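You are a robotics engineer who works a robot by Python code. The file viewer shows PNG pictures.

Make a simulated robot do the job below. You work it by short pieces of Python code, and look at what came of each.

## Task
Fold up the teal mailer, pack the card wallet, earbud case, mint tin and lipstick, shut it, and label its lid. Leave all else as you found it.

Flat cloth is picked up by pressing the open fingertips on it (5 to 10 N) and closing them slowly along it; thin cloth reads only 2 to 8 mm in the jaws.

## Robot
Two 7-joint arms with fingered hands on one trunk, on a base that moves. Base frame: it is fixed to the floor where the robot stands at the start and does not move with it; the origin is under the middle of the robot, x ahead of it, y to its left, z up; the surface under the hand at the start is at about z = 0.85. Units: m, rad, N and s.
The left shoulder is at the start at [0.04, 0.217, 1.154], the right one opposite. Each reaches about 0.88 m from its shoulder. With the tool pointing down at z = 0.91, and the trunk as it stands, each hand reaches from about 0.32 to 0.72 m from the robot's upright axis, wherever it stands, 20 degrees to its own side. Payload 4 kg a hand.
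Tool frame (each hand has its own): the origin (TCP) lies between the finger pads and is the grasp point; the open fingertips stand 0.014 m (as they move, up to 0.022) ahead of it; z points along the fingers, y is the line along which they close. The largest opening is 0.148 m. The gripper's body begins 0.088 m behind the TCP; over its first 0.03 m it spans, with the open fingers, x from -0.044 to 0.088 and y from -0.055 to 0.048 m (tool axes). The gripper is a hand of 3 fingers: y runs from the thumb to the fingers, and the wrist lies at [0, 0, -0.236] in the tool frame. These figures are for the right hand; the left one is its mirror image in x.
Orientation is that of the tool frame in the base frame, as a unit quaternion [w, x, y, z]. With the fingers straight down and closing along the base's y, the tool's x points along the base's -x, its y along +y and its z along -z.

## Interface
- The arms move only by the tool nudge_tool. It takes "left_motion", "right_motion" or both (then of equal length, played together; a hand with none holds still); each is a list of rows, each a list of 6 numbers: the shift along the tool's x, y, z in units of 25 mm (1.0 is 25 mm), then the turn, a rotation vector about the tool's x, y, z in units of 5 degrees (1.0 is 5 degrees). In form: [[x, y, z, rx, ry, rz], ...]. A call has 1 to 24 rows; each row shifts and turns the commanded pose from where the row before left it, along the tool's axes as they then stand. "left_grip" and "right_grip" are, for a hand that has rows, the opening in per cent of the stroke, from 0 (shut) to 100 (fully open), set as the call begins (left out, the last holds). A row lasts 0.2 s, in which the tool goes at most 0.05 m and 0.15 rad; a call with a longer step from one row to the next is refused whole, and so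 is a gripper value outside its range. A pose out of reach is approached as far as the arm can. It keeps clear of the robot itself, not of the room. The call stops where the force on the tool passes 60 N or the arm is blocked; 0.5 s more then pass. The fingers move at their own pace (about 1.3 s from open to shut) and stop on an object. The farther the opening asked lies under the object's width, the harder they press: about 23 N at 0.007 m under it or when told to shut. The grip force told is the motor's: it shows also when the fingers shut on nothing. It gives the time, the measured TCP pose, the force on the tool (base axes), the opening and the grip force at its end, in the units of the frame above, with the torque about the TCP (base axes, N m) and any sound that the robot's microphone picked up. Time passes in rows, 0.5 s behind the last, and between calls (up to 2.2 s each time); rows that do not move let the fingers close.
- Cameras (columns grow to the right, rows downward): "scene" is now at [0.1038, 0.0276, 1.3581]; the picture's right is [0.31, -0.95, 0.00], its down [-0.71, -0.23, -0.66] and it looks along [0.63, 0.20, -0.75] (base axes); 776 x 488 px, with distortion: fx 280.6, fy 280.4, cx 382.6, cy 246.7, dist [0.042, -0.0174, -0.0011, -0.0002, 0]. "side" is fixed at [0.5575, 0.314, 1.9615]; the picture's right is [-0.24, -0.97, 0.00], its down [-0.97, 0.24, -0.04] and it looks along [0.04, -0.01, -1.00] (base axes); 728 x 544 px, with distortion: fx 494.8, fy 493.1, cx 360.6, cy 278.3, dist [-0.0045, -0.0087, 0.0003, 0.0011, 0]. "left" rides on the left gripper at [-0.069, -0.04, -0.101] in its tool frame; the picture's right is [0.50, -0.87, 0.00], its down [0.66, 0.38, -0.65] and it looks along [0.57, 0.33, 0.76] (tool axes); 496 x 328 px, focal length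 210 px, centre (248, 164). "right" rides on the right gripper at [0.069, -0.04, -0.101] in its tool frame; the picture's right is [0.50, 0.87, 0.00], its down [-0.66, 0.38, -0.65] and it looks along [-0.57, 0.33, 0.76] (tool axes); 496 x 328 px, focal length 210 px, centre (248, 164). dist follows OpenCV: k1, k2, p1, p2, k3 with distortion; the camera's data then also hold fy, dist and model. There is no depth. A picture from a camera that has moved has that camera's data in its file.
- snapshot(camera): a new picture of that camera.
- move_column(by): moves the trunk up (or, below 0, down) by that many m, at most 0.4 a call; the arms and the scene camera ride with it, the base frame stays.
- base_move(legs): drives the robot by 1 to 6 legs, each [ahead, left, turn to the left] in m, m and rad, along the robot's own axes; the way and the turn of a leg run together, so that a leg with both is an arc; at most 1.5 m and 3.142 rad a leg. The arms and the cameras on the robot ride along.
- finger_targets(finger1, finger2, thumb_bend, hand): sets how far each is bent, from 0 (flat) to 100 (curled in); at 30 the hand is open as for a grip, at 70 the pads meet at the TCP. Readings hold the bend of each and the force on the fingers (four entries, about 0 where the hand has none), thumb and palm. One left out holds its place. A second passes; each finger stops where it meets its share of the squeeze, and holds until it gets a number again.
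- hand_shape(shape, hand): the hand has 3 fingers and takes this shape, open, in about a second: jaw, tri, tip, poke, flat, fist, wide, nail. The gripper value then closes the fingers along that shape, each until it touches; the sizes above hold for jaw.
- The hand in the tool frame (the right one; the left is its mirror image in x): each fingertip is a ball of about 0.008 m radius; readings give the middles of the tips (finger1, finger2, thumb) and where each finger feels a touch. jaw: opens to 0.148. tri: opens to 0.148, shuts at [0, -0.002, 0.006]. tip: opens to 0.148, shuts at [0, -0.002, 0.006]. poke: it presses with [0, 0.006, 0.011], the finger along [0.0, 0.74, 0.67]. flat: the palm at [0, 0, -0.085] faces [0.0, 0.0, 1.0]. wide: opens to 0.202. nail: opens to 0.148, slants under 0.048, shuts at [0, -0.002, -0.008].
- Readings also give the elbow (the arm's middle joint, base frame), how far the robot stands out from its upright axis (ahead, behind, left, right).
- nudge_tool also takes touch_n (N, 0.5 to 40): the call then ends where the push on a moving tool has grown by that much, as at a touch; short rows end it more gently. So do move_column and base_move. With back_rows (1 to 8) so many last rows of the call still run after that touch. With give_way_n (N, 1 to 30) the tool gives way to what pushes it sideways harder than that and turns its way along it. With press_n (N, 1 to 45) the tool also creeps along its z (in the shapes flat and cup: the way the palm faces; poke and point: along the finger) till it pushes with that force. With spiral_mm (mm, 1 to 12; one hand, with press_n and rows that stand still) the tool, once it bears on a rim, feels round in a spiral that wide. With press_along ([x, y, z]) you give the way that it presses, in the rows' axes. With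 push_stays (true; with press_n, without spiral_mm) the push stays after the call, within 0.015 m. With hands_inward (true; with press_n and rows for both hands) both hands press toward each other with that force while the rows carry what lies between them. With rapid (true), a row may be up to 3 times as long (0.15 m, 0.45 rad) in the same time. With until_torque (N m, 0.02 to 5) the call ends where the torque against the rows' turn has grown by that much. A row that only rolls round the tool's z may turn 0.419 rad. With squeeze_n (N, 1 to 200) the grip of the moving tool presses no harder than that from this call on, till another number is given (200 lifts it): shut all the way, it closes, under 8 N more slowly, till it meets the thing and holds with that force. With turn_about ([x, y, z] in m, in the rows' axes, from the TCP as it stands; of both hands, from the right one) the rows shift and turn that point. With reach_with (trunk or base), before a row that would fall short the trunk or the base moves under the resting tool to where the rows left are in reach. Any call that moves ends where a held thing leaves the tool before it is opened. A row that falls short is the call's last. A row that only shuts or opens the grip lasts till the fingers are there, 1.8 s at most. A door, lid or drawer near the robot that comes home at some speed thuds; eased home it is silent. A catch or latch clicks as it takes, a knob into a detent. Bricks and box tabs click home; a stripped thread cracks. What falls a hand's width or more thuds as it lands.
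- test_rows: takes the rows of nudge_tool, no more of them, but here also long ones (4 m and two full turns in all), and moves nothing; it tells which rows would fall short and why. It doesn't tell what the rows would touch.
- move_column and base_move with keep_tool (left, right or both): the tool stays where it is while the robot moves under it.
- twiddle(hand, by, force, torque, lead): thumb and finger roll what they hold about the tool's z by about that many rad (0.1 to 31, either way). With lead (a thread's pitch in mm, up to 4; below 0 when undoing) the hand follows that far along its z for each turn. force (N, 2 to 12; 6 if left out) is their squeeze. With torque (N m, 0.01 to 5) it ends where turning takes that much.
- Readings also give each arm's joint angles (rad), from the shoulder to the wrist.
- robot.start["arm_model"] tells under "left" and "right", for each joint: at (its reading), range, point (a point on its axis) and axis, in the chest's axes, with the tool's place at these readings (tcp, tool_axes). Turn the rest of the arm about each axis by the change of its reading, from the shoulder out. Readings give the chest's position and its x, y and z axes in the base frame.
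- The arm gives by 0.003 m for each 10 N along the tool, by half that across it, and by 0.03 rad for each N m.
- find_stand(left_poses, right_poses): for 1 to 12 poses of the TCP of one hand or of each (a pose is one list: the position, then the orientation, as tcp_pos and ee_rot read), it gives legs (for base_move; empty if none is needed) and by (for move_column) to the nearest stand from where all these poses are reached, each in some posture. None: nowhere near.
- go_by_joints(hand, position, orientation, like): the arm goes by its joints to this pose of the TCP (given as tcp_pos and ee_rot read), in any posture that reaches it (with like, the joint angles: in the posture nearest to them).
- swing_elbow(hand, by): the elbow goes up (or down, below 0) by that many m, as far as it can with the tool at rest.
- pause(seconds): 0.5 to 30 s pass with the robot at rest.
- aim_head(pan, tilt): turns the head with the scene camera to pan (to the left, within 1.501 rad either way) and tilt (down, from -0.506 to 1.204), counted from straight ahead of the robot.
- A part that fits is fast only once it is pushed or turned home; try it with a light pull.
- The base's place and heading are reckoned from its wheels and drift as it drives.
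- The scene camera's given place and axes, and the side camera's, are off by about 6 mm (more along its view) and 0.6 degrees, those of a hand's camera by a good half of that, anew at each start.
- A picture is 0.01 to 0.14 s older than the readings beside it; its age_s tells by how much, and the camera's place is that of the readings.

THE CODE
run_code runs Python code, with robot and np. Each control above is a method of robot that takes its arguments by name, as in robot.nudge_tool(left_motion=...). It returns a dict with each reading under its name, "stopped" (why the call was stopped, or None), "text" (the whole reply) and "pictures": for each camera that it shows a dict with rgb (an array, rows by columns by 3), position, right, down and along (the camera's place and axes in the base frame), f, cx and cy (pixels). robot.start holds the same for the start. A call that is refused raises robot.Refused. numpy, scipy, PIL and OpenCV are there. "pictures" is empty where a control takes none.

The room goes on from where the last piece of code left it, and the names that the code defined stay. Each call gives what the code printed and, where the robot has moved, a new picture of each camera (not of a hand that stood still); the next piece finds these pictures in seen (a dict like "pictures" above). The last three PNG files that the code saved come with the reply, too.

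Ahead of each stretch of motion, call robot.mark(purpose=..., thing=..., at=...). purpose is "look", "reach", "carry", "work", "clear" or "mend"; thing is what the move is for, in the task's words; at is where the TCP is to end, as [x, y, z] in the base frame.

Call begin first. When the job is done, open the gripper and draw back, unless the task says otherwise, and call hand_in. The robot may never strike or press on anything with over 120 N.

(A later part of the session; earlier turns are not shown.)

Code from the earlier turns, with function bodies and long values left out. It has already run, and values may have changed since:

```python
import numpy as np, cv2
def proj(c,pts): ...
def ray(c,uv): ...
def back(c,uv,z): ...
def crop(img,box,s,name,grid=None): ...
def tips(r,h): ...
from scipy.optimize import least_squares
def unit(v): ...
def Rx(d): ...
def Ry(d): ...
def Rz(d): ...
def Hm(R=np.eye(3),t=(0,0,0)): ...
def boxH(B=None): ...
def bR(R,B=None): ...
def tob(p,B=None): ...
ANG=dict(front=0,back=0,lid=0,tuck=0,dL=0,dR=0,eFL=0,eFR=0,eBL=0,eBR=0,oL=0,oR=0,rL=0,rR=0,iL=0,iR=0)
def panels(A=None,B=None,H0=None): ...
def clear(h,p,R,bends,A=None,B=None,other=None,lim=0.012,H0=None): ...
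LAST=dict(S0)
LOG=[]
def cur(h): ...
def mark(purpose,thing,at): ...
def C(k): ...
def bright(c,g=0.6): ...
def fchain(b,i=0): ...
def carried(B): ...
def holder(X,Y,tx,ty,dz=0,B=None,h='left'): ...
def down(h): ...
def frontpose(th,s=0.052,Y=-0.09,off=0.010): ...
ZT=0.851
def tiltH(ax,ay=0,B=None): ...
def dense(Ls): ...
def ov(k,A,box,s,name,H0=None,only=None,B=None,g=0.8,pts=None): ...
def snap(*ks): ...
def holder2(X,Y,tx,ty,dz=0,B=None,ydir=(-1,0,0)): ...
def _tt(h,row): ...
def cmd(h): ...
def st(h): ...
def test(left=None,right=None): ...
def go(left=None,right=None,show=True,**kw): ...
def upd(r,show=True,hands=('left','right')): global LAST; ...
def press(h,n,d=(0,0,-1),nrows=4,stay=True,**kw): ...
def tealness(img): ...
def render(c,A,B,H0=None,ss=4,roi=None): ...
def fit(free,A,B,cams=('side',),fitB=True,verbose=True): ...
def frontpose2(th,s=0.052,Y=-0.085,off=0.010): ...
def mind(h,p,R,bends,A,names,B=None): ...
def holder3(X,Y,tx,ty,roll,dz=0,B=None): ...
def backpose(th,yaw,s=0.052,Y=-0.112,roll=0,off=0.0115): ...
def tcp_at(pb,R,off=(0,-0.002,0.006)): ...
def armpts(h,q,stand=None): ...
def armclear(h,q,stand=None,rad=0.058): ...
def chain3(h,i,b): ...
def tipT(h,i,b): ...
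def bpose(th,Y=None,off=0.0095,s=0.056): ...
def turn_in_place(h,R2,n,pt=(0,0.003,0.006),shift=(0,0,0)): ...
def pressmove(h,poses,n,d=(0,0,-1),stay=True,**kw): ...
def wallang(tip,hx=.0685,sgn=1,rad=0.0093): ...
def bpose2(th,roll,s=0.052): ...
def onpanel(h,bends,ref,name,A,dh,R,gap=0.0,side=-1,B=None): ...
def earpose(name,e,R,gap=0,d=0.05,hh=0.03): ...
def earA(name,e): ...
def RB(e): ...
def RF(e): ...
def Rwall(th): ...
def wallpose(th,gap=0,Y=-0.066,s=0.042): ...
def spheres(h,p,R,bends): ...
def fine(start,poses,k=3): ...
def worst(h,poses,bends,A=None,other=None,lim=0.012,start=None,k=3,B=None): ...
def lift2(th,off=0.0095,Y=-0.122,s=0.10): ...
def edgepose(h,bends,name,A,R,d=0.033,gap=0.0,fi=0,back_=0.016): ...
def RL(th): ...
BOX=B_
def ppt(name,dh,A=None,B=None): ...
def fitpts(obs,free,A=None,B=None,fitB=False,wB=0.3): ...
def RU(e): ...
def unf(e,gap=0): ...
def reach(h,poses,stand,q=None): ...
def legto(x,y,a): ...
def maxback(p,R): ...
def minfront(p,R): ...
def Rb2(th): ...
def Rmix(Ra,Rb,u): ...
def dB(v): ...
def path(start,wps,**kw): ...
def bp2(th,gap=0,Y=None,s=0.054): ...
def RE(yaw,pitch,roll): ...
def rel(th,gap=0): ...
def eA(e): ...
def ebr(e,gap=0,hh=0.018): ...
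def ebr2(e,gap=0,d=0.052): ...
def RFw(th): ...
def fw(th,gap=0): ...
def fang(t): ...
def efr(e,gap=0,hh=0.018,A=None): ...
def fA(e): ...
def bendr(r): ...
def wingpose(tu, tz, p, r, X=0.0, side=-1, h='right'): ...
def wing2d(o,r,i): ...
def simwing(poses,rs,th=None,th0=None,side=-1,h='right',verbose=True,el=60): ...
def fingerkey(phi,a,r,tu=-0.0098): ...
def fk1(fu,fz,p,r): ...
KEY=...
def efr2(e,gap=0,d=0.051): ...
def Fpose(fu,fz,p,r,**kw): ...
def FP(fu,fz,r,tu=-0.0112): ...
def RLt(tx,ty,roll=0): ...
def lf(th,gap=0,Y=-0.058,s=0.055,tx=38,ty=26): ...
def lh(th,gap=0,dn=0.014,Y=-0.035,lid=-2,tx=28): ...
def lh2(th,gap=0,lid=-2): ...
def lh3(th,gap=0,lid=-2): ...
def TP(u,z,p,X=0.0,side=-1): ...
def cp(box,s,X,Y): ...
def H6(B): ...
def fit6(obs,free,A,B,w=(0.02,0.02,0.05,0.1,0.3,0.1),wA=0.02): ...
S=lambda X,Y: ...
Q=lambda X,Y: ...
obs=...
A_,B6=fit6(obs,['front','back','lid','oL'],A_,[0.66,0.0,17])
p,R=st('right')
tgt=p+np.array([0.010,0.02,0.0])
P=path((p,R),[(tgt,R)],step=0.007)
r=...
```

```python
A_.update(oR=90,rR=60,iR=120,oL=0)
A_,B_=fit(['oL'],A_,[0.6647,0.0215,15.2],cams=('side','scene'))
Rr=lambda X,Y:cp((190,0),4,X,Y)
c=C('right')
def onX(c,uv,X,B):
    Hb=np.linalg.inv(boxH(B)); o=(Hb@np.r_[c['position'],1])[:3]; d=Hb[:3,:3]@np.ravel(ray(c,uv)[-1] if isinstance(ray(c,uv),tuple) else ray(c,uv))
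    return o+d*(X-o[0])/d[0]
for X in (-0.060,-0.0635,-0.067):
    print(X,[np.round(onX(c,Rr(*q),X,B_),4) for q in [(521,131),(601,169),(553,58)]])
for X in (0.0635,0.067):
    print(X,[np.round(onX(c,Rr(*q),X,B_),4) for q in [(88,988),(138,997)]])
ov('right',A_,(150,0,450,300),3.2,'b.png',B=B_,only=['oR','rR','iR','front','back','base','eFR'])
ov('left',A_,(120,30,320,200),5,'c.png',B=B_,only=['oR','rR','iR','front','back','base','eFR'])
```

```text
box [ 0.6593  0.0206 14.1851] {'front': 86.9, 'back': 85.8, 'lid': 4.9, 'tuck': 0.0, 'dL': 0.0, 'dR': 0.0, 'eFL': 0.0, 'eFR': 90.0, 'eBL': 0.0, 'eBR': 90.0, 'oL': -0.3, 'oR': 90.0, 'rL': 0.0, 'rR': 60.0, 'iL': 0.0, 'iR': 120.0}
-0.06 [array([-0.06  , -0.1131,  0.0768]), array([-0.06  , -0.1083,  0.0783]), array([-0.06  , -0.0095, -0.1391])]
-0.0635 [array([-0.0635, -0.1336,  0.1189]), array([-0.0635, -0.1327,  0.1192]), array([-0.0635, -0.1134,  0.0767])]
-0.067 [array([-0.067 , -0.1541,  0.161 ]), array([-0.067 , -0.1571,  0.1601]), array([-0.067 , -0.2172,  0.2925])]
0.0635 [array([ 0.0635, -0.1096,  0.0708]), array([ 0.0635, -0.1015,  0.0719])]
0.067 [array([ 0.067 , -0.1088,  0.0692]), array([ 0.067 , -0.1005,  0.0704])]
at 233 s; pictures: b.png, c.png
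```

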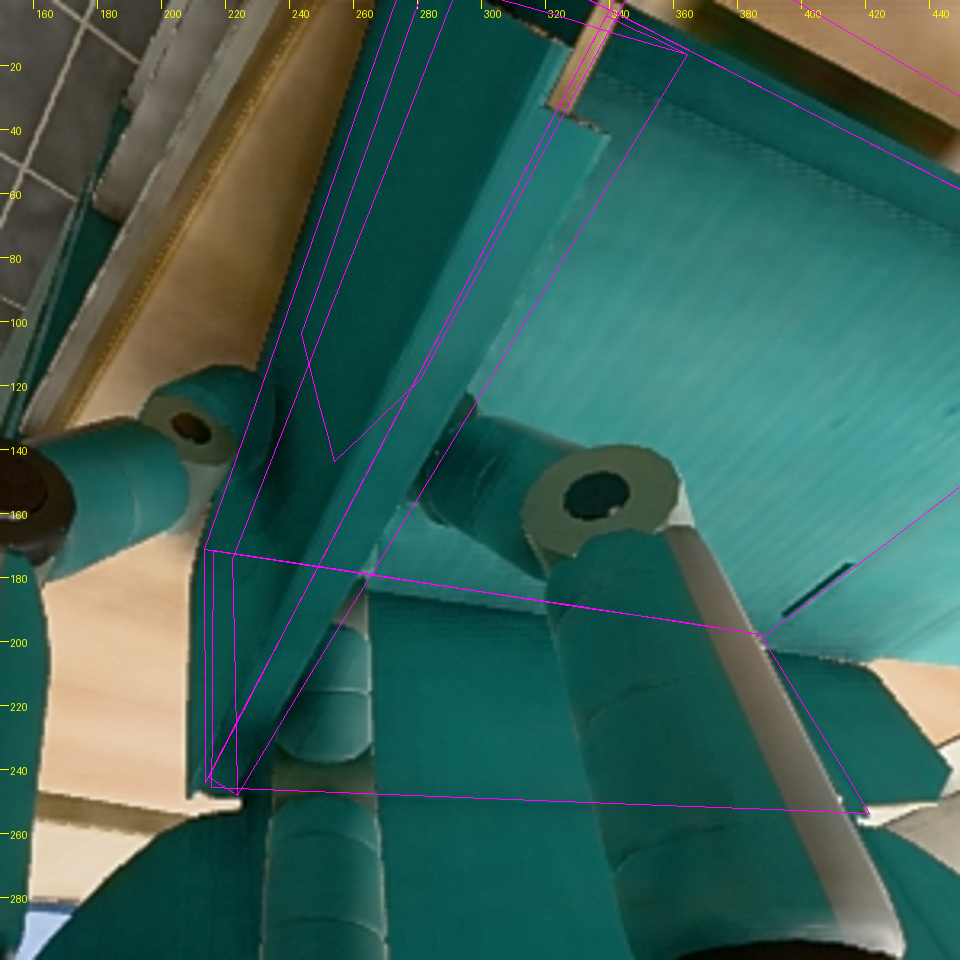

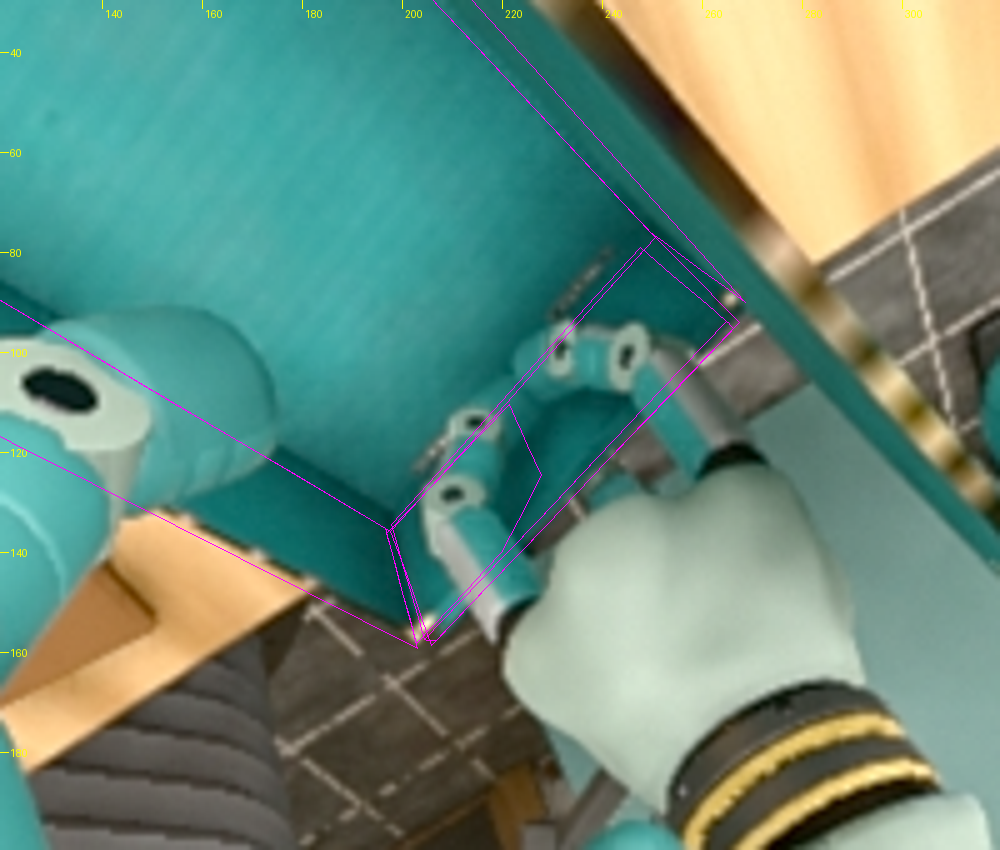

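```python
odd=set()
for r in LOG:
    for l in r['text'].split('\n'):
        k=l.split(':')[0]
        if not k.startswith(('left_','right_')): odd.add(k[:60])
print(odd)
ANG.update(A_); BOX[:]=B_
p,R=st('right'); print(p,tob(p))
pl,Rl=cur('left')
ax=bR(np.eye(3))[:,0]
from scipy.spatial.transform import Rotation as Rot
def rotabout(pose,axis,deg,c):
    M=Rot.from_rotvec(np.radians(deg)*unit(axis)).as_matrix(); return (c+M@(pose[0]-c),M@pose[1])
c0=p+R@np.array([0.001,-0.013,0.007])
for d in (0,8,14,20,25):
    q=rotabout((p,R),ax,-d,c0)
    print(d,np.round(q[1][:,2],2),clear('right',q[0],q[1],[71,71,67],other=('left',pl,Rl,[44,44,44]),lim=0.03))
P=[rotabout((p,R),ax,-d,c0) for d in np.arange(2,21,2)]
print(test(right=P))
print(KEY)
```

```text
{'stopped in row 5 (right hand)', 'stopped in row 7 (right hand)', "left joints allow a turn about the tool's z of", 'trunk travel left (down, up)', "right joints allow a turn about the tool's z of", 'stopped in row 6 (right hand)', 'stands out', 't', 'robot x, y, heading', 'chest axes', 'chest position', 'stopped in row 9 (left hand)', 'stopped in row 12 (right hand)', 'head pan, tilt'}
[ 0.6931 -0.0738  0.8801] [[ 0.0097 -0.0998  0.0291]]
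0 [-0.01  0.14 -0.99] {'t1-iR': -5, 't2-oR': -4, 'f1-iR': -4, 't0-iR': -3, 't2-eBR': -2, 't1-eBR': -2, 'f1-rR': -1, 'f1-eBR': 0, 'f2-oR': 0, 'f0-iR': 0, 't0-eBR': 1, 't1-oR': 1, 'f2-eBR': 2, 'f1-oR': 2, 't2-iR': 2, 't0-oR': 3, 'f0-eFR': 4, 't0-eFR': 4, 't2-eFR': 5, 'f0-eBR': 5, 'f0-oR': 6, 'f2-iR': 6, 'f2-eFR': 7, 'f0-rR': 11, 't2-base': 12, 't1-eFR': 13, 't0-base': 14, 't1-base': 14, 'f1-lid': 14, 't2-table': 14, 'f1-dR': 15, 'f1-back': 16, 't0-table': 16, 't1-table': 16, 'palm-dR': 18, 'f2-rR': 19, 'wrist-other': 19, 'f2-base': 20, 'f1-eFR': 20, 'palm-lid': 20, 'f0-base': 21, 'f1-base': 21, 'f2-table': 21, 'f0-table': 23, 'f1-table': 23, 'wrist-tuck': 25, 'wrist-dR': 29}
8 [ 0.02  0.   -1.  ] {'wrist-other': -12, 't1-iR': -5, 't2-oR': -4, 'f1-iR': -3, 't0-iR': -3, 't2-eBR': -2, 'f2-oR': -2, 't1-eBR': -1, 'f2-eBR': 1, 'f1-eBR': 1, 't0-eBR': 1, 't1-oR': 1, 'f0-iR': 2, 't2-iR': 2, 'f1-oR': 3, 't0-eFR': 4, 't0-oR': 4, 'f2-iR': 4, 't2-eFR': 5, 'f0-eFR': 6, 'f2-eFR': 6, 'f1-rR': 6, 'f0-eBR': 7, 'f0-oR': 8, 't0-base': 12, 't2-base': 12, 't1-base': 12, 't1-eFR': 13, 'wrist-tuck': 13, 'f2-rR': 14, 't0-table': 14, 't2-table': 14, 't1-table': 14, 'f1-back': 15, 'f1-lid': 15, 'f1-dR': 17, 'f0-base': 18, 'palm-dR': 18, 'f0-rR': 18, 'f1-base': 19, 'palm-lid': 19, 'f2-base': 20, 'f1-eFR': 20, 'f0-table': 20, 'f2-table': 21, 'f1-table': 21, 'wrist-lid': 26, 'wrist-dR': 27}
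14 [ 0.05 -0.1  -0.99] {'wrist-other': -34, 't2-oR': -5, 't1-iR': -5, 'f2-oR': -3, 't2-eBR': -2, 'f1-iR': -2, 't0-iR': -2, 't1-eBR': -1, 'f2-eBR': 0, 't0-eBR': 1, 't1-oR': 1, 'f1-eBR': 2, 'f0-iR': 2, 't2-iR': 2, 'f2-iR': 3, 't0-eFR': 4, 'f1-oR': 4, 't0-oR': 4, 'f2-eFR': 5, 't2-eFR': 5, 'f0-eFR': 6, 'f0-eBR': 7, 'f0-oR': 9, 't0-base': 10, 't1-base': 10, 'wrist-tuck': 11, 'f2-rR': 11, 'f1-rR': 11, 't2-base': 12, 't0-table': 12, 't1-table': 12, 't1-eFR': 13, 't2-table': 14, 'f1-back': 15, 'f1-lid': 15, 'f0-base': 16, 'f1-base': 17, 'palm-lid': 18, 'palm-dR': 18, 'f0-table': 18, 'f1-table': 19, 'f2-base': 20, 'f1-eFR': 20, 'f1-dR': 20, 'f2-table': 22, 'f0-rR': 23, 'wrist-lid': 25, 'wrist-dR': 29}
20 [ 0.08 -0.2  -0.98] {'wrist-other': -49, 't2-oR': -5, 't1-iR': -5, 'f2-oR': -4, 't0-iR': -3, 't2-eBR': -2, 'f2-eBR': -1, 't1-eBR': -1, 'f1-iR': -1, 't0-eBR': 1, 't1-oR': 1, 't2-iR': 1, 'f1-eBR': 2, 'f2-iR': 2, 't0-oR': 3, 'f0-iR': 3, 't0-eFR': 4, 'f2-eFR': 5, 't2-eFR': 5, 'f1-oR': 5, 'f0-eFR': 7, 'f2-rR': 7, 't0-base': 8, 'f0-eBR': 8, 't1-base': 9, 'f0-oR': 9, 't0-table': 10, 'wrist-tuck': 11, 't1-table': 11, 't2-base': 12, 't1-eFR': 13, 'f0-base': 14, 't2-table': 14, 'f1-base': 15, 'f1-back': 15, 'f1-lid': 15, 'f0-table': 16, 'f1-rR': 17, 'f1-table': 17, 'palm-lid': 18, 'f2-base': 20, 'f1-eFR': 20, 'palm-dR': 21, 'f2-table': 22, 'wrist-lid': 23, 'f1-dR': 23, 'f0-rR': 28}
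25 [ 0.1  -0.28 -0.96] {'wrist-other': -39, 't2-oR': -5, 't1-iR': -5, 'f2-oR': -4, 't0-iR': -3, 'f2-eBR': -2, 't2-eBR': -2, 't1-eBR': -1, 'f1-iR': -1, 't0-eBR': 1, 't1-oR': 1, 't2-iR': 1, 'f2-iR': 2, 'f1-eBR': 3, 't0-oR': 3, 'f0-iR': 3, 'f2-eFR': 4, 't0-eFR': 4, 'f2-rR': 4, 't2-eFR': 5, 'f1-oR': 5, 't0-base': 7, 't1-base': 7, 'f0-eFR': 7, 'f0-eBR': 8, 'f0-oR': 9, 't0-table': 9, 't1-table': 10, 'wrist-tuck': 11, 'f0-base': 12, 't2-base': 12, 'f1-base': 13, 't1-eFR': 13, 'f1-back': 14, 'f0-table': 14, 't2-table': 14, 'f1-lid': 15, 'f1-table': 16, 'palm-lid': 18, 'f2-base': 20, 'f1-eFR': 21, 'wrist-lid': 21, 'f1-rR': 21, 'f2-table': 22, 'palm-dR': 25, 'f1-dR': 26}
True
[(np.float64(-0.02765686593331113), np.float64(-0.08810189221990979), -22), (np.float64(-0.028628979488970308), np.float64(-0.07458700462354466), -19), (np.float64(-0.030778964598146937), np.float64(-0.060923975247604054), -13), (np.float64(-0.03212858318418306), np.float64(-0.045396238282947074), -7), (np.float64(-0.031760787544321545), np.float64(-0.025888992315120478), -3), (np.float64(-0.031), np.float64(-0.0050000000000000044), 0), (np.float64(-0.02782685923290258), np.float64(0.01704934301145325), 2), (np.float64(-0.01965027437327415), np.float64(0.03619731192895424), 4)]
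at 233 s; pictures: scene, side
```

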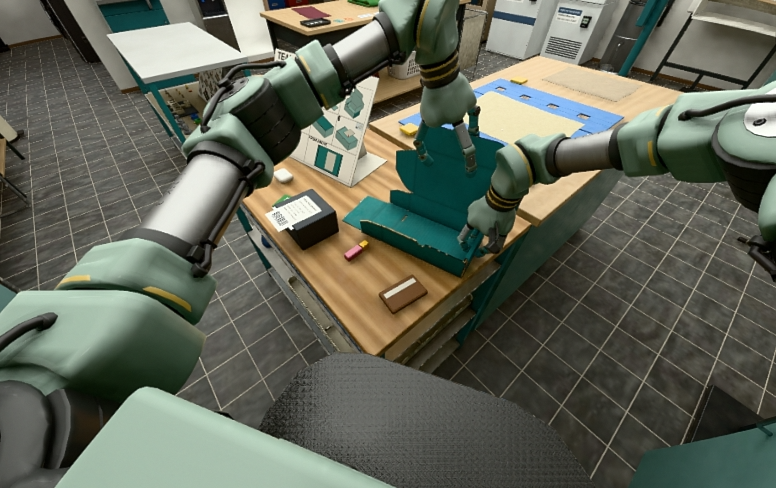

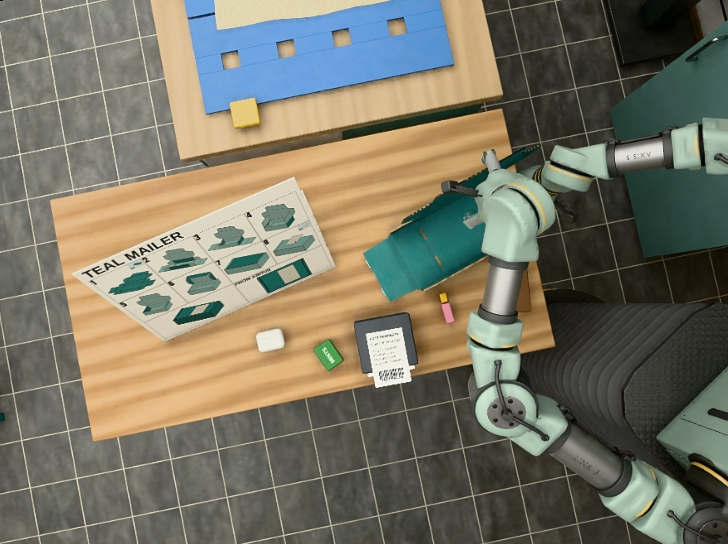

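```python
pl,Rl=st('left')
t1=pl+dB([0,0.03,0.045]); t2=pl+dB([-0.03,0.14,0.06])
PL=path((pl,Rl),[(t1,Rl),(t2,Rl)],step=0.03)
print(worst('left',PL,[44,44,44],lim=0.01)); print(test(left=PL))
mark('clear','teal mailer: lid',t2)
r=go(left=PL)
p,R=st('right')
c0=p+R@np.array([0.001,-0.013,0.007])
P=[rotabout((p,R),ax,-d,c0) for d in np.arange(2.5,17.6,2.5)]
print(worst('right',P,[71,71,67],other=('left',*cur('left'),[44,44,44]),lim=0.02).get('wrist-other'))
mark('work','teal mailer: right inner wall tabs',P[-1][0])
r=pressmove('right',P,12)
print(r['right_fingertips'],r.get('right_touch'))
```

```text
{'f2-tuck': (6, 0), 't2-tuck': (7, 0)}
True
t 236.0 stopped: None
  left p [0.6298, 0.1491, 1.1432] F [0.3, 0.2, -0.4] T [-0.01, 0.01, -0.01] gap 0.0956 bend [44.0, 44.0, 44.0] ff [0.0, 0.0, 0.0, 0.0, 0.0, 0.0] q [ 1.78  0.52 -1.32  1.06 -2.06  2.02 -0.55]
  ( right [0.6929, -0.073, 0.8873] F [-1.5, -1.8, 14.0] )
   left miss mm [-0.2  0.9 -1.7] deg [-0.1 -0.  -0. ] elbow [0.3018, 0.181, 1.2577]
None
t 238.0 stopped: None
  ( left [0.631, 0.1496, 1.1421] F [0.6, 1.0, -0.2] )
  right p [0.6909, -0.0704, 0.8835] F [-0.2, -2.6, 11.2] T [-0.14, 0.01, 0.0] gap 0.0063 bend [72.0, 70.0, 66.0] ff [12.0, 3.4, 0.1, 0.0, 14.3, 0.0] q [ 1.85 -0.15 -2.55  1.03 -1.14  1.28  2.44]
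   right miss mm [-1.6  1.3  7.3] deg [ 0.3 -0.1 -0.3] elbow [0.576, -0.26, 1.2564]
[[0.0066, 0.0024, 0.0023], [-0.0064, 0.0036, 0.0045], [0.0005, -0.0185, 0.0085]] [[0.0049, -0.003, 0.0091], [-0.0045, 0.0014, 0.0044], [0.0012, -0.0127, 0.0069]]
at 238 s; pictures: scene, right, left, side
```

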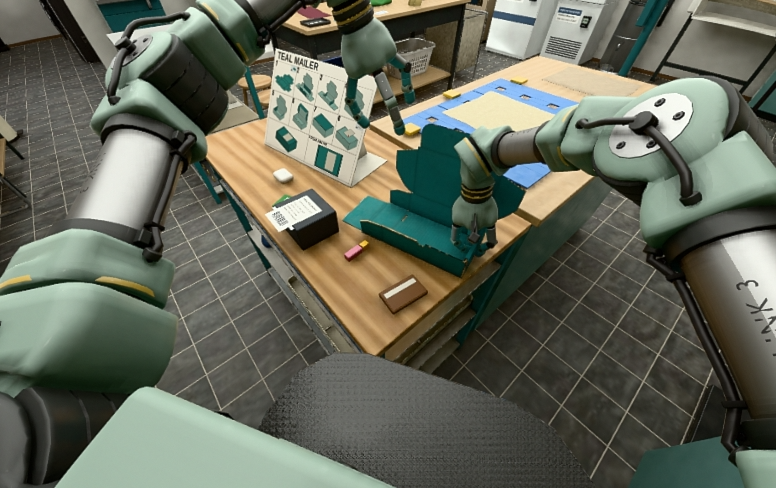

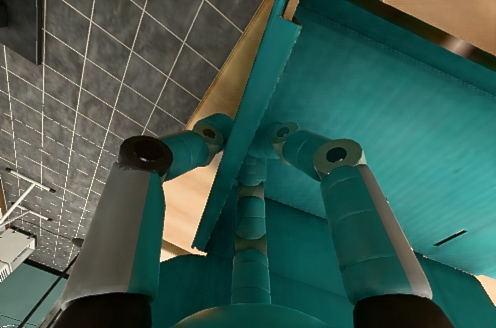

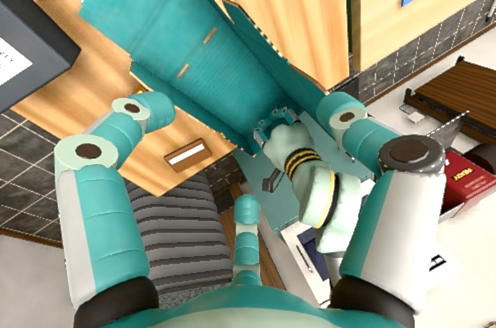

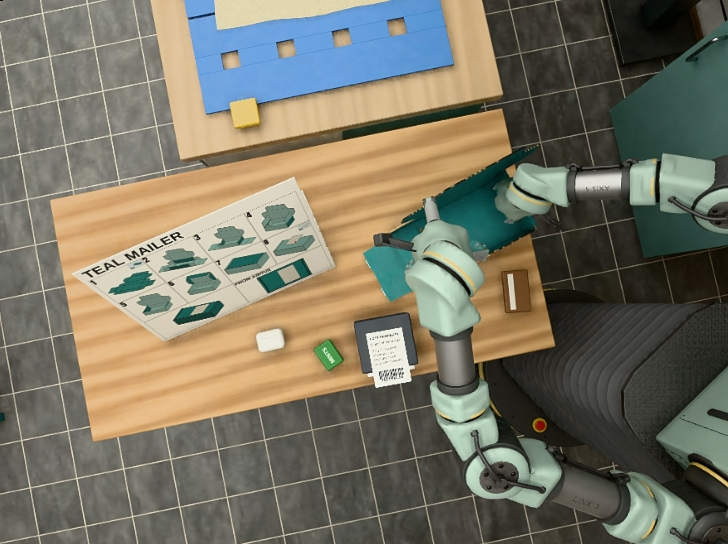

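```python
print(LOG[-1]['text'][-600:])
crop(bright(C('right'),0.6)['rgb'],(220,0,380,150),6.5,'b.png',10)
crop(bright(C('right'),0.6)['rgb'],(170,130,330,280),6.5,'a.png',10)
crop(bright(C('scene'),0.7)['rgb'],(430,215,510,285),12,'c.png',10)
```

```text
6, 0.0045], [0.0005, -0.0185, 0.0085]]
right_touch: [[0.0049, -0.003, 0.0091], [-0.0045, 0.0014, 0.0044], [0.0012, -0.0127, 0.0069]]
right_joint angles: [1.848, -0.152, -2.552, 1.031, -1.14, 1.283, 2.445]
right_elbow: [0.576, -0.26, 1.2564]
right joints allow a turn about the tool's z of: [0.524, -5.411]
trunk travel left (down, up): [-0.351, 0.155]
robot x, y, heading: [0.1623, -0.3198, 0.502]
stands out: [0.713, 0.276, 0.449, 0.278]
chest position: [0.1657, -0.3188, 1.1806]
chest axes: [[0.8762, 0.482, -0.0038], [-0.482, 0.8762, -0.0011], [0.0028, 0.0028, 1.0]]
head pan, tilt: [0.314, 0.841]
at 238 s; pictures: b.png, a.png, c.png
```

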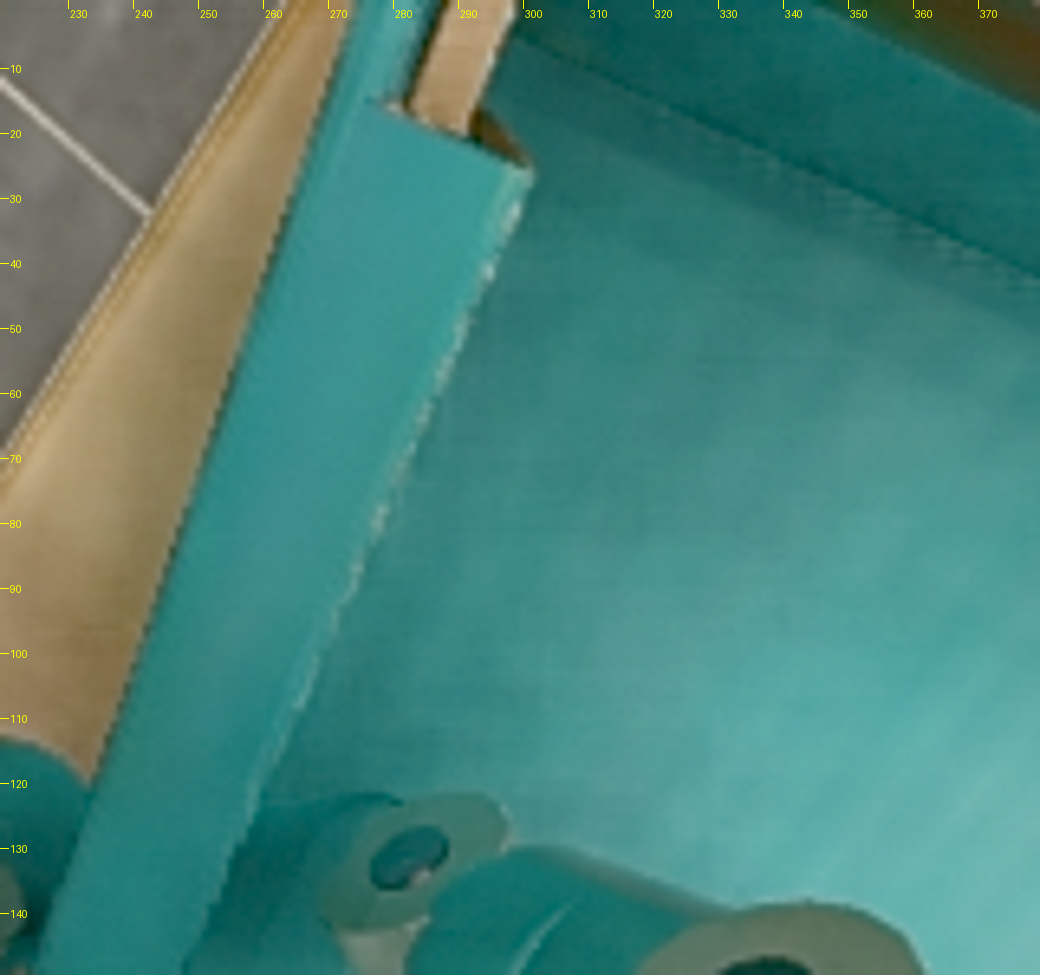

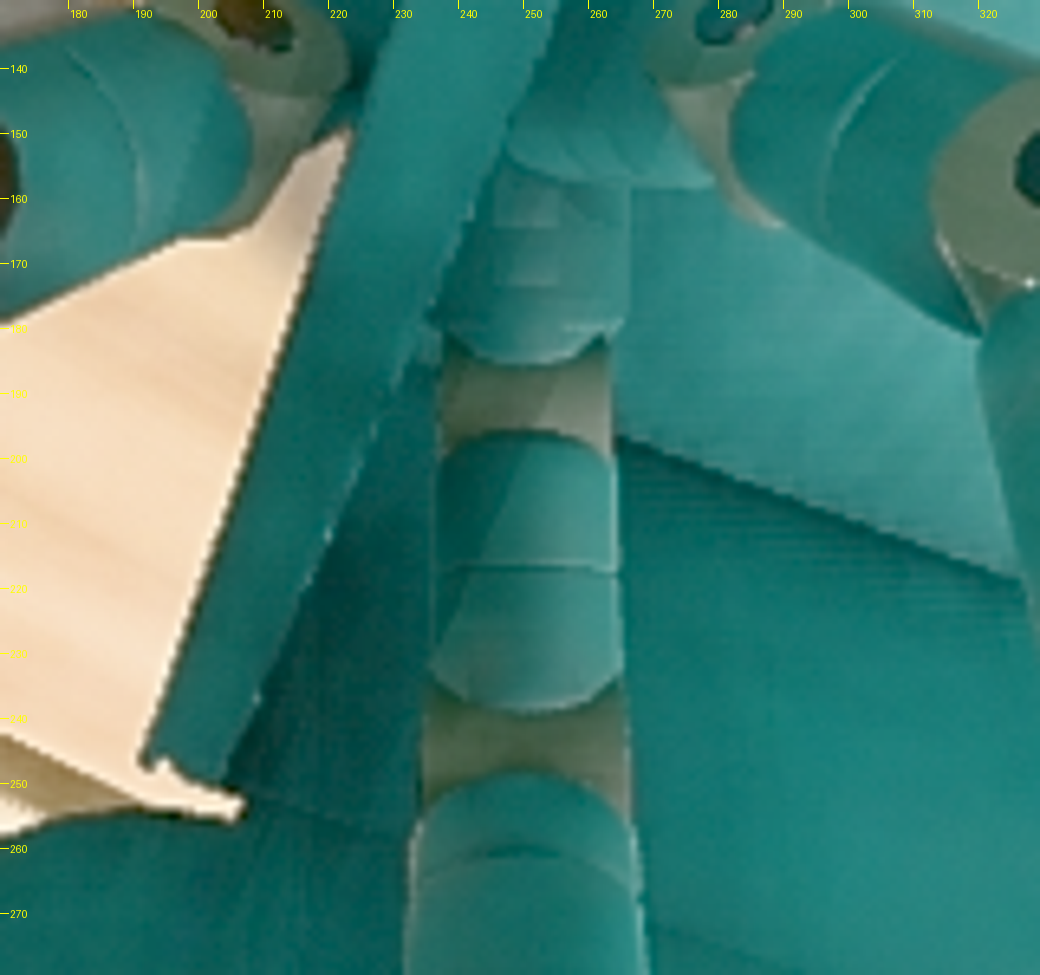

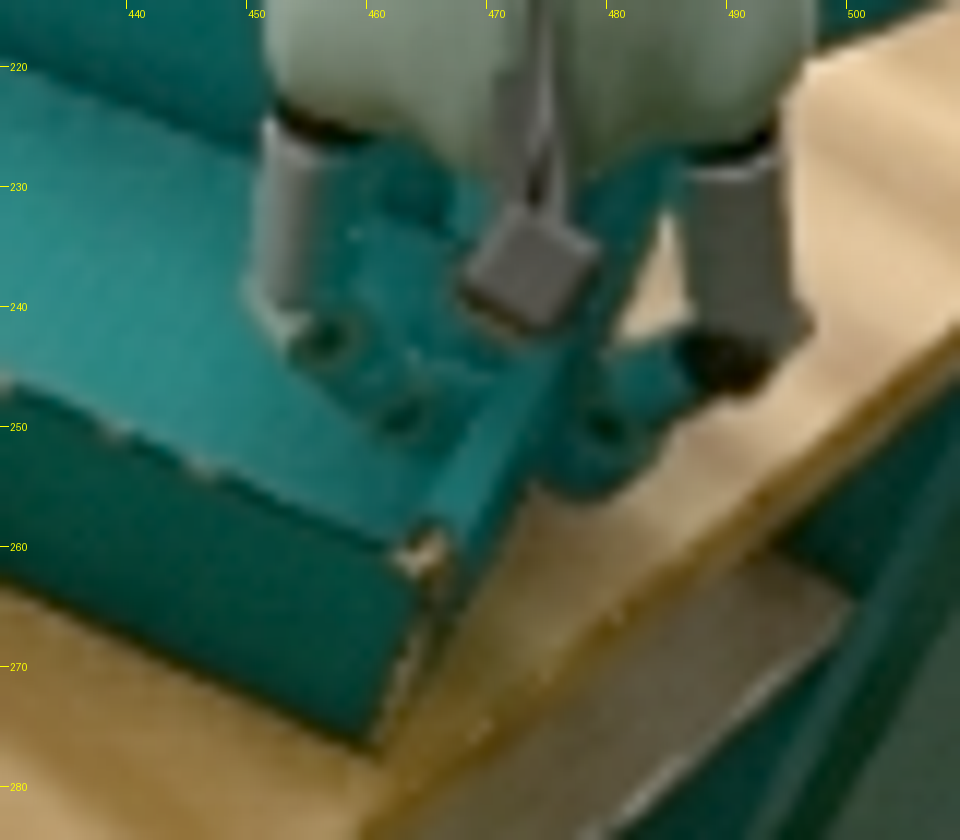

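```python
crop(bright(C('right'),0.7)['rgb'],(184,234,216,262),30,'a.png',4)
print([ (r['t'],list(r['pictures'].keys())) for r in LOG[-8:]])
cs=[(r['t'],r['pictures']['right']) for r in LOG[-9:] if 'right' in r['pictures']]
print([t for t,_ in cs])
crop(bright([c for t,c in cs if abs(t-233.3)<0.05][0],0.7)['rgb'],(200,230,232,258),30,'b.png',4)
crop(bright(C('left'),0.6)['rgb'],(235,85,315,165),12,'c.png',10)
```

```text
[(227.3, []), (228.7, []), (229.7, []), (230.7, []), (232.0, []), (233.3, []), (236.0, []), (238.0, [])]
[]
Traceback (most recent call last):
  File "code151", line 5, in <module>
    crop(bright([c for t,c in cs if abs(t-233.3)<0.05][0],0.7)['rgb'],(200,230,232,258),30,'b.png',4)
                ~~~~~~~~~~~~~~~~~~~~~~~~~~~~~~~~~~~~~~^^^
IndexError: list index out of range
at 238 s; pictures: a.png
```

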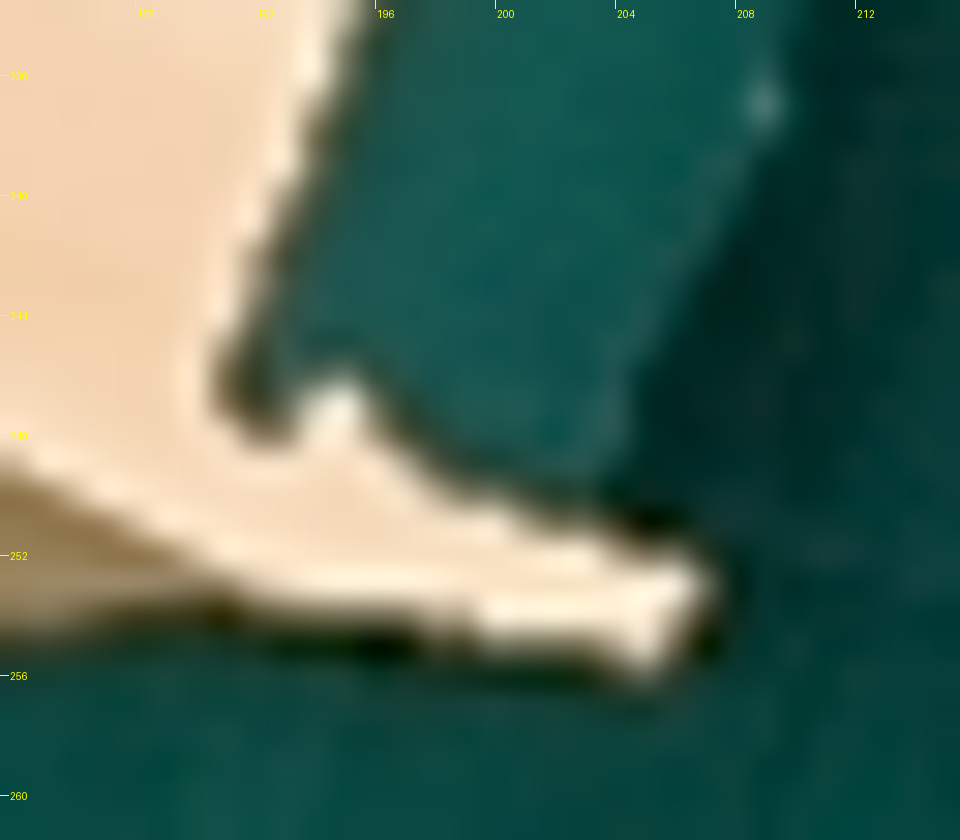

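```python
c=C('right')
print('cam',tob(c['position']))
for X in (0.0635,0.0685,0.072):
    print(X,[np.round(onX(c,q,X,B_)[1:],4).tolist() for q in [(190.6,247.3),(193.2,248.3),(194.5,245.7),(203.5,250.0),(197.5,249.6),(207,252),(231.5,257.5)]])
def onZ(c,uv,Z,B):
    Hb=np.linalg.inv(boxH(B)); o=(Hb@np.r_[c['position'],1])[:3]; d=Hb[:3,:3]@ray(c,uv)[0]
    return o+d*(Z-o[2])/d[2]
Rb=lambda X,Y:cp((220,0),6.5,X,Y)
for Z in (0.066,0.069,0.072):
    print(Z,[np.round(onZ(c,Rb(*q),Z,B_)[:2],4).tolist() for q in [(355,0),(383,104),(410,110),(470,135),(532,168),(510,10),(445,0)]])
print('floor crease', [np.round(onZ(c,Rb(*q),0.002,B_)[:2],4).tolist() for q in [(520,35),(1030,275)]])
crop(bright(C('left'),0.6)['rgb'],(235,85,315,165),12,'c.png',10)
```

```text
cam [[-0.0646 -0.1057  0.1327]]
0.0635 [[-0.1076, 0.0725], [-0.106, 0.0725], [-0.1058, 0.0708], [-0.0997, 0.0715], [-0.1032, 0.0725], [-0.0973, 0.072], [-0.0816, 0.0704]]
0.0685 [[-0.1077, 0.0701], [-0.106, 0.0702], [-0.1058, 0.0684], [-0.0995, 0.0691], [-0.1031, 0.0701], [-0.097, 0.0696], [-0.0807, 0.068]]
0.072 [[-0.1078, 0.0685], [-0.106, 0.0686], [-0.1058, 0.0667], [-0.0993, 0.0675], [-0.1031, 0.0685], [-0.0967, 0.068], [-0.08, 0.0663]]
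0.066 [[-0.0618, -0.1093], [-0.0592, -0.1069], [-0.0594, -0.1058], [-0.0595, -0.1032], [-0.0594, -0.1004], [-0.0635, -0.1036], [-0.063, -0.1061]]
0.069 [[-0.0619, -0.1091], [-0.0594, -0.1068], [-0.0596, -0.1058], [-0.0597, -0.1033], [-0.0596, -0.1007], [-0.0636, -0.1037], [-0.063, -0.106]]
0.072 [[-0.0621, -0.1089], [-0.0597, -0.1068], [-0.0599, -0.1058], [-0.0599, -0.1034], [-0.0598, -0.1009], [-0.0636, -0.1038], [-0.0631, -0.106]]
floor crease [[-0.0614, -0.1002], [-0.0616, -0.0564]]
at 238 s; pictures: c.png
```

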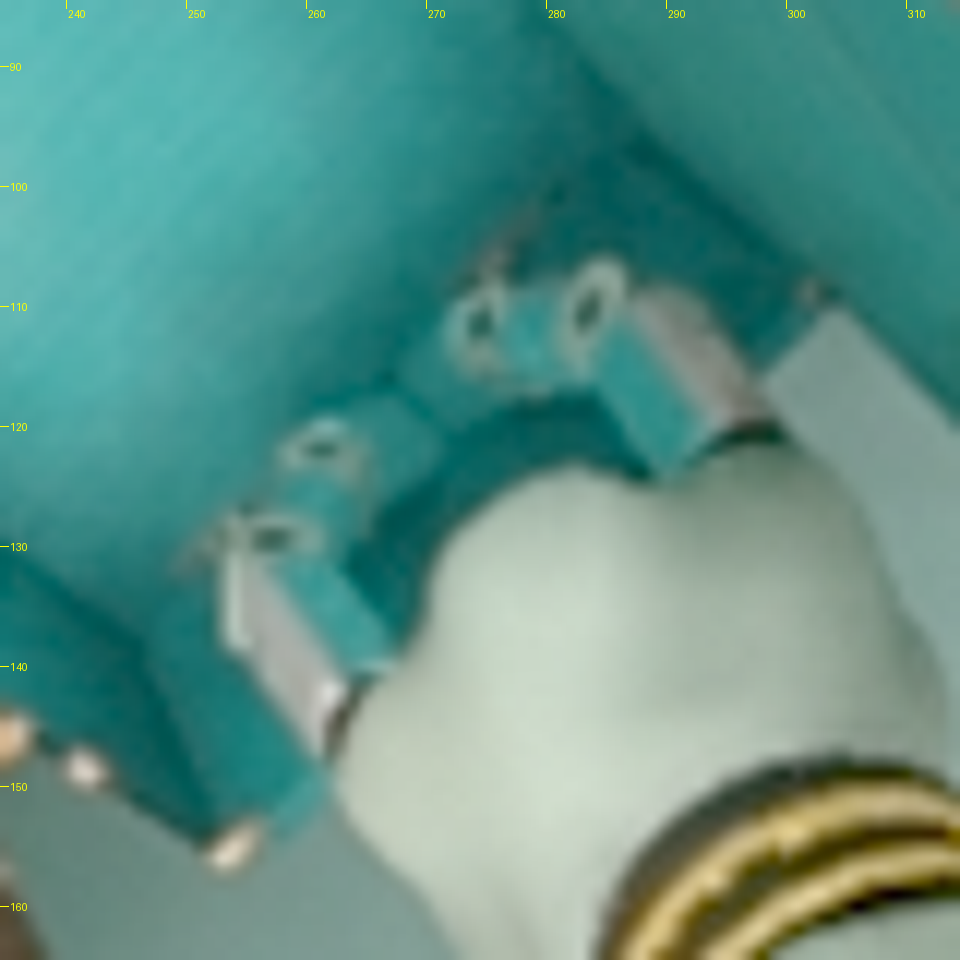

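```python
mark('work','teal mailer: right inner wall tabs',cur('right')[0])
r=upd(robot.finger_targets(finger1=58,finger2=58,hand='right'),hands=['right'])
print(r['right_fingertips'],r.get('right_touch'),r['right_finger_force'])
snap('scene','right','left')
crop(bright(C('right'),0.6)['rgb'],(170,0,400,280),3.6,'b.png',10)
crop(bright(C('left'),0.6)['rgb'],(235,85,315,165),12,'c.png',10)
```

```text
t 240.4 stopped: None
  ( left [0.6303, 0.1495, 1.1412] F [-0.1, 1.0, -0.2] )
  right p [0.6918, -0.0717, 0.8777] F [-0.4, -0.1, -0.3] T [-0.05, 0.02, -0.04] gap 0.0292 bend [57.0, 57.0, 67.0] ff [0.1, 0.1, 0.0, 0.0, 0.1, 0.0] q [ 1.84 -0.15 -2.55  1.04 -1.14  1.27  2.46]
[[0.0277, 0.0161, 0.0057], [-0.0281, 0.0161, 0.0068], [0.0005, -0.0185, 0.0085]] None 0.2
at 240 s; pictures: scene, right, side, b.png, c.png
```

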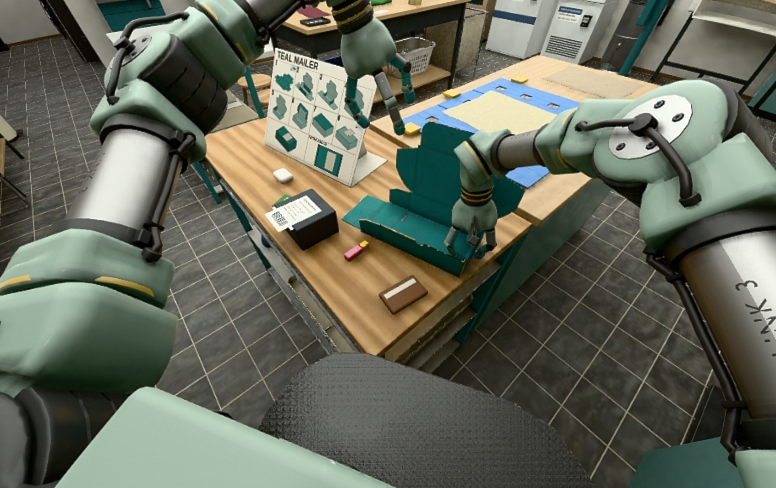

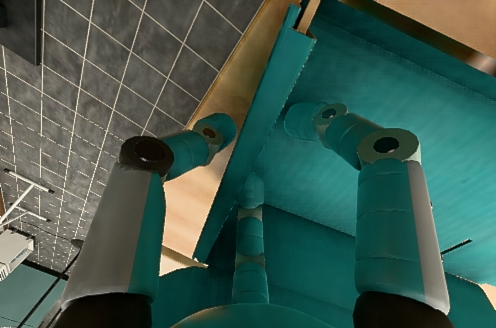

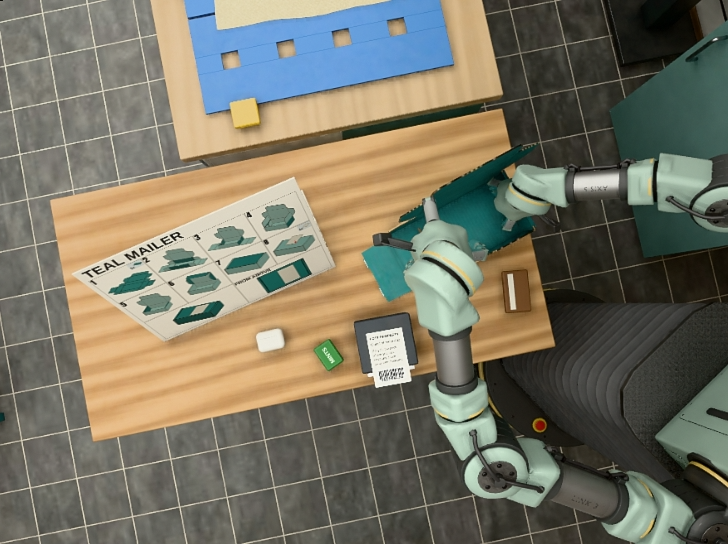

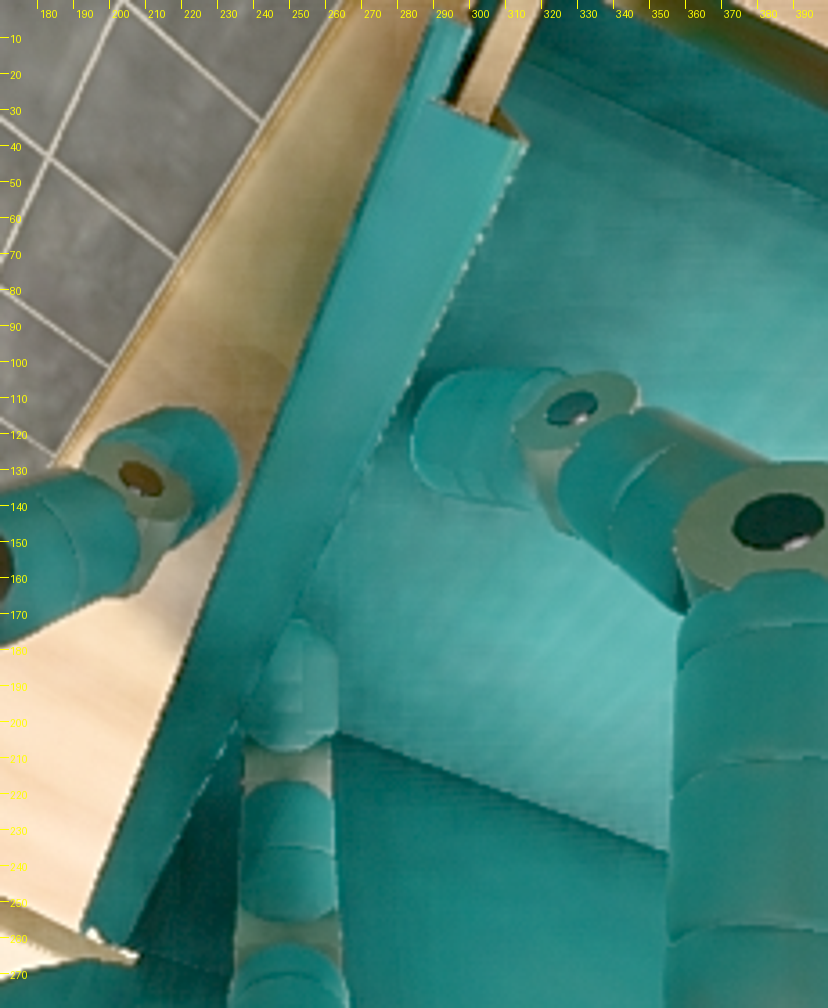

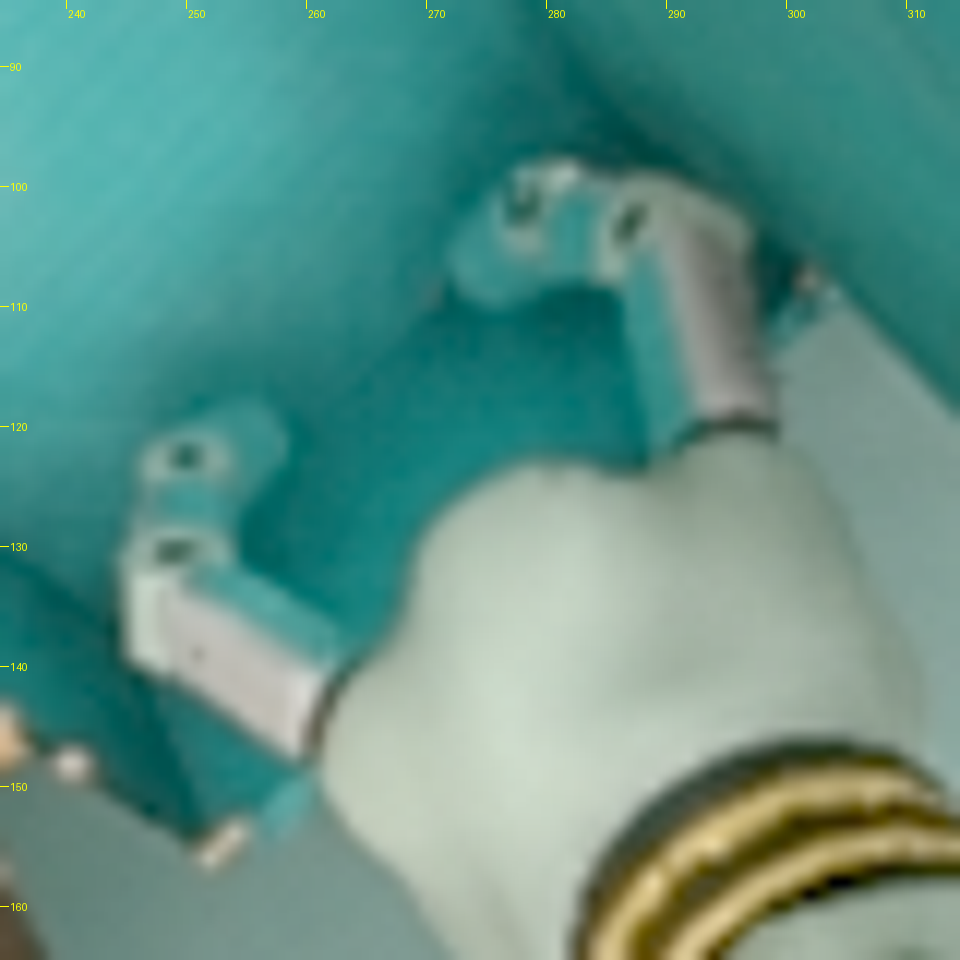

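```python
c=C('right'); Rb=lambda X,Y:cp((170,0),3.6,X,Y)
pts=[(436,12),(470,30),(441,100),(526,146),(80,928),(128,938),(262,440),(350,490)]
W=[back(c,Rb(*q),ZT+0.069) for q in pts]
for q,w in zip(pts,W): print(q,np.round(np.ravel(w),4),np.round(tob(np.ravel(w)),4))
rr=LOG[-2]; 
from scipy.spatial.transform import Rotation as Rot
def q2R(q): return Rot.from_quat([q[1],q[2],q[3],q[0]]).as_matrix()
for rr in LOG[-4:-1]:
    Rq=q2R(rr['right_ee_rot']); print(rr['t'],[np.round(tob(np.array(rr['right_tcp_pos'])+Rq@np.array(t)),4).tolist() for t in rr['right_touch'] if t is not None])
print(tips(LAST,'right'), tob(tips(LAST,'right')))
A_,B_=fit(['oL','back','lid','front'],A_,[0.664,0.024,15],cams=('side','scene'))
ov('side',A_,(350,130,580,330),4.5,'a.png',B=B_)
ov('scene',A_,(330,110,570,300),4.5,'b.png',B=B_)
```

```text
(436, 12) [ 0.6241 -0.0971  0.92  ] [[-0.063  -0.1055  0.069 ]]
(470, 30) [ 0.6236 -0.0949  0.92  ] [[-0.0629 -0.1032  0.069 ]]
(441, 100) [ 0.6273 -0.0939  0.92  ] [[-0.0591 -0.1032  0.069 ]]
(526, 146) [ 0.6261 -0.0878  0.92  ] [[-0.0587 -0.097   0.069 ]]
(80, 928) [ 0.7526 -0.0642  0.92  ] [[ 0.0697 -0.1051  0.069 ]]
(128, 938) [ 0.7485 -0.0568  0.92  ] [[ 0.0675 -0.0969  0.069 ]]
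(262, 440) [ 0.6547 -0.0899  0.92  ] [[-0.0315 -0.106   0.069 ]]
(350, 490) [ 0.6538 -0.081   0.92  ] [[-0.0302 -0.0972  0.069 ]]
233.3 [[[0.0056, -0.1002, 0.0334]], [[0.013, -0.0979, 0.0327]], [[0.0064, -0.1107, 0.0273]]]
236.0 [[[0.0058, -0.0995, 0.0328]], [[0.0125, -0.099, 0.0325]], [[0.0067, -0.1108, 0.0264]]]
238.0 [[[0.0033, -0.0995, 0.0237]], [[0.0132, -0.0961, 0.0282]], [[0.0051, -0.1092, 0.0276]]]
Traceback (most recent call last):
  File "code154", line 10, in <module>
    print(tips(LAST,'right'), tob(tips(LAST,'right')))
          ~~~~^^^^^^^^^^^^^^
  File "code4", line 7, in tips
    p,R=pose(r,h); return p+np.array(r[h+'_fingertips'])@R.T
        ~~~~^^^^^
  File "code4", line 5, in pose
    def pose(r,h): return np.array(r[h+'_tcp_pos'],float),Rq(r[h+'_ee_rot'])
                                                          ~~^^^^^^^^^^^^^^^^
TypeError: 'numpy.ndarray' object is not callable
at 240 s; pictures: none, as the robot has not moved
```

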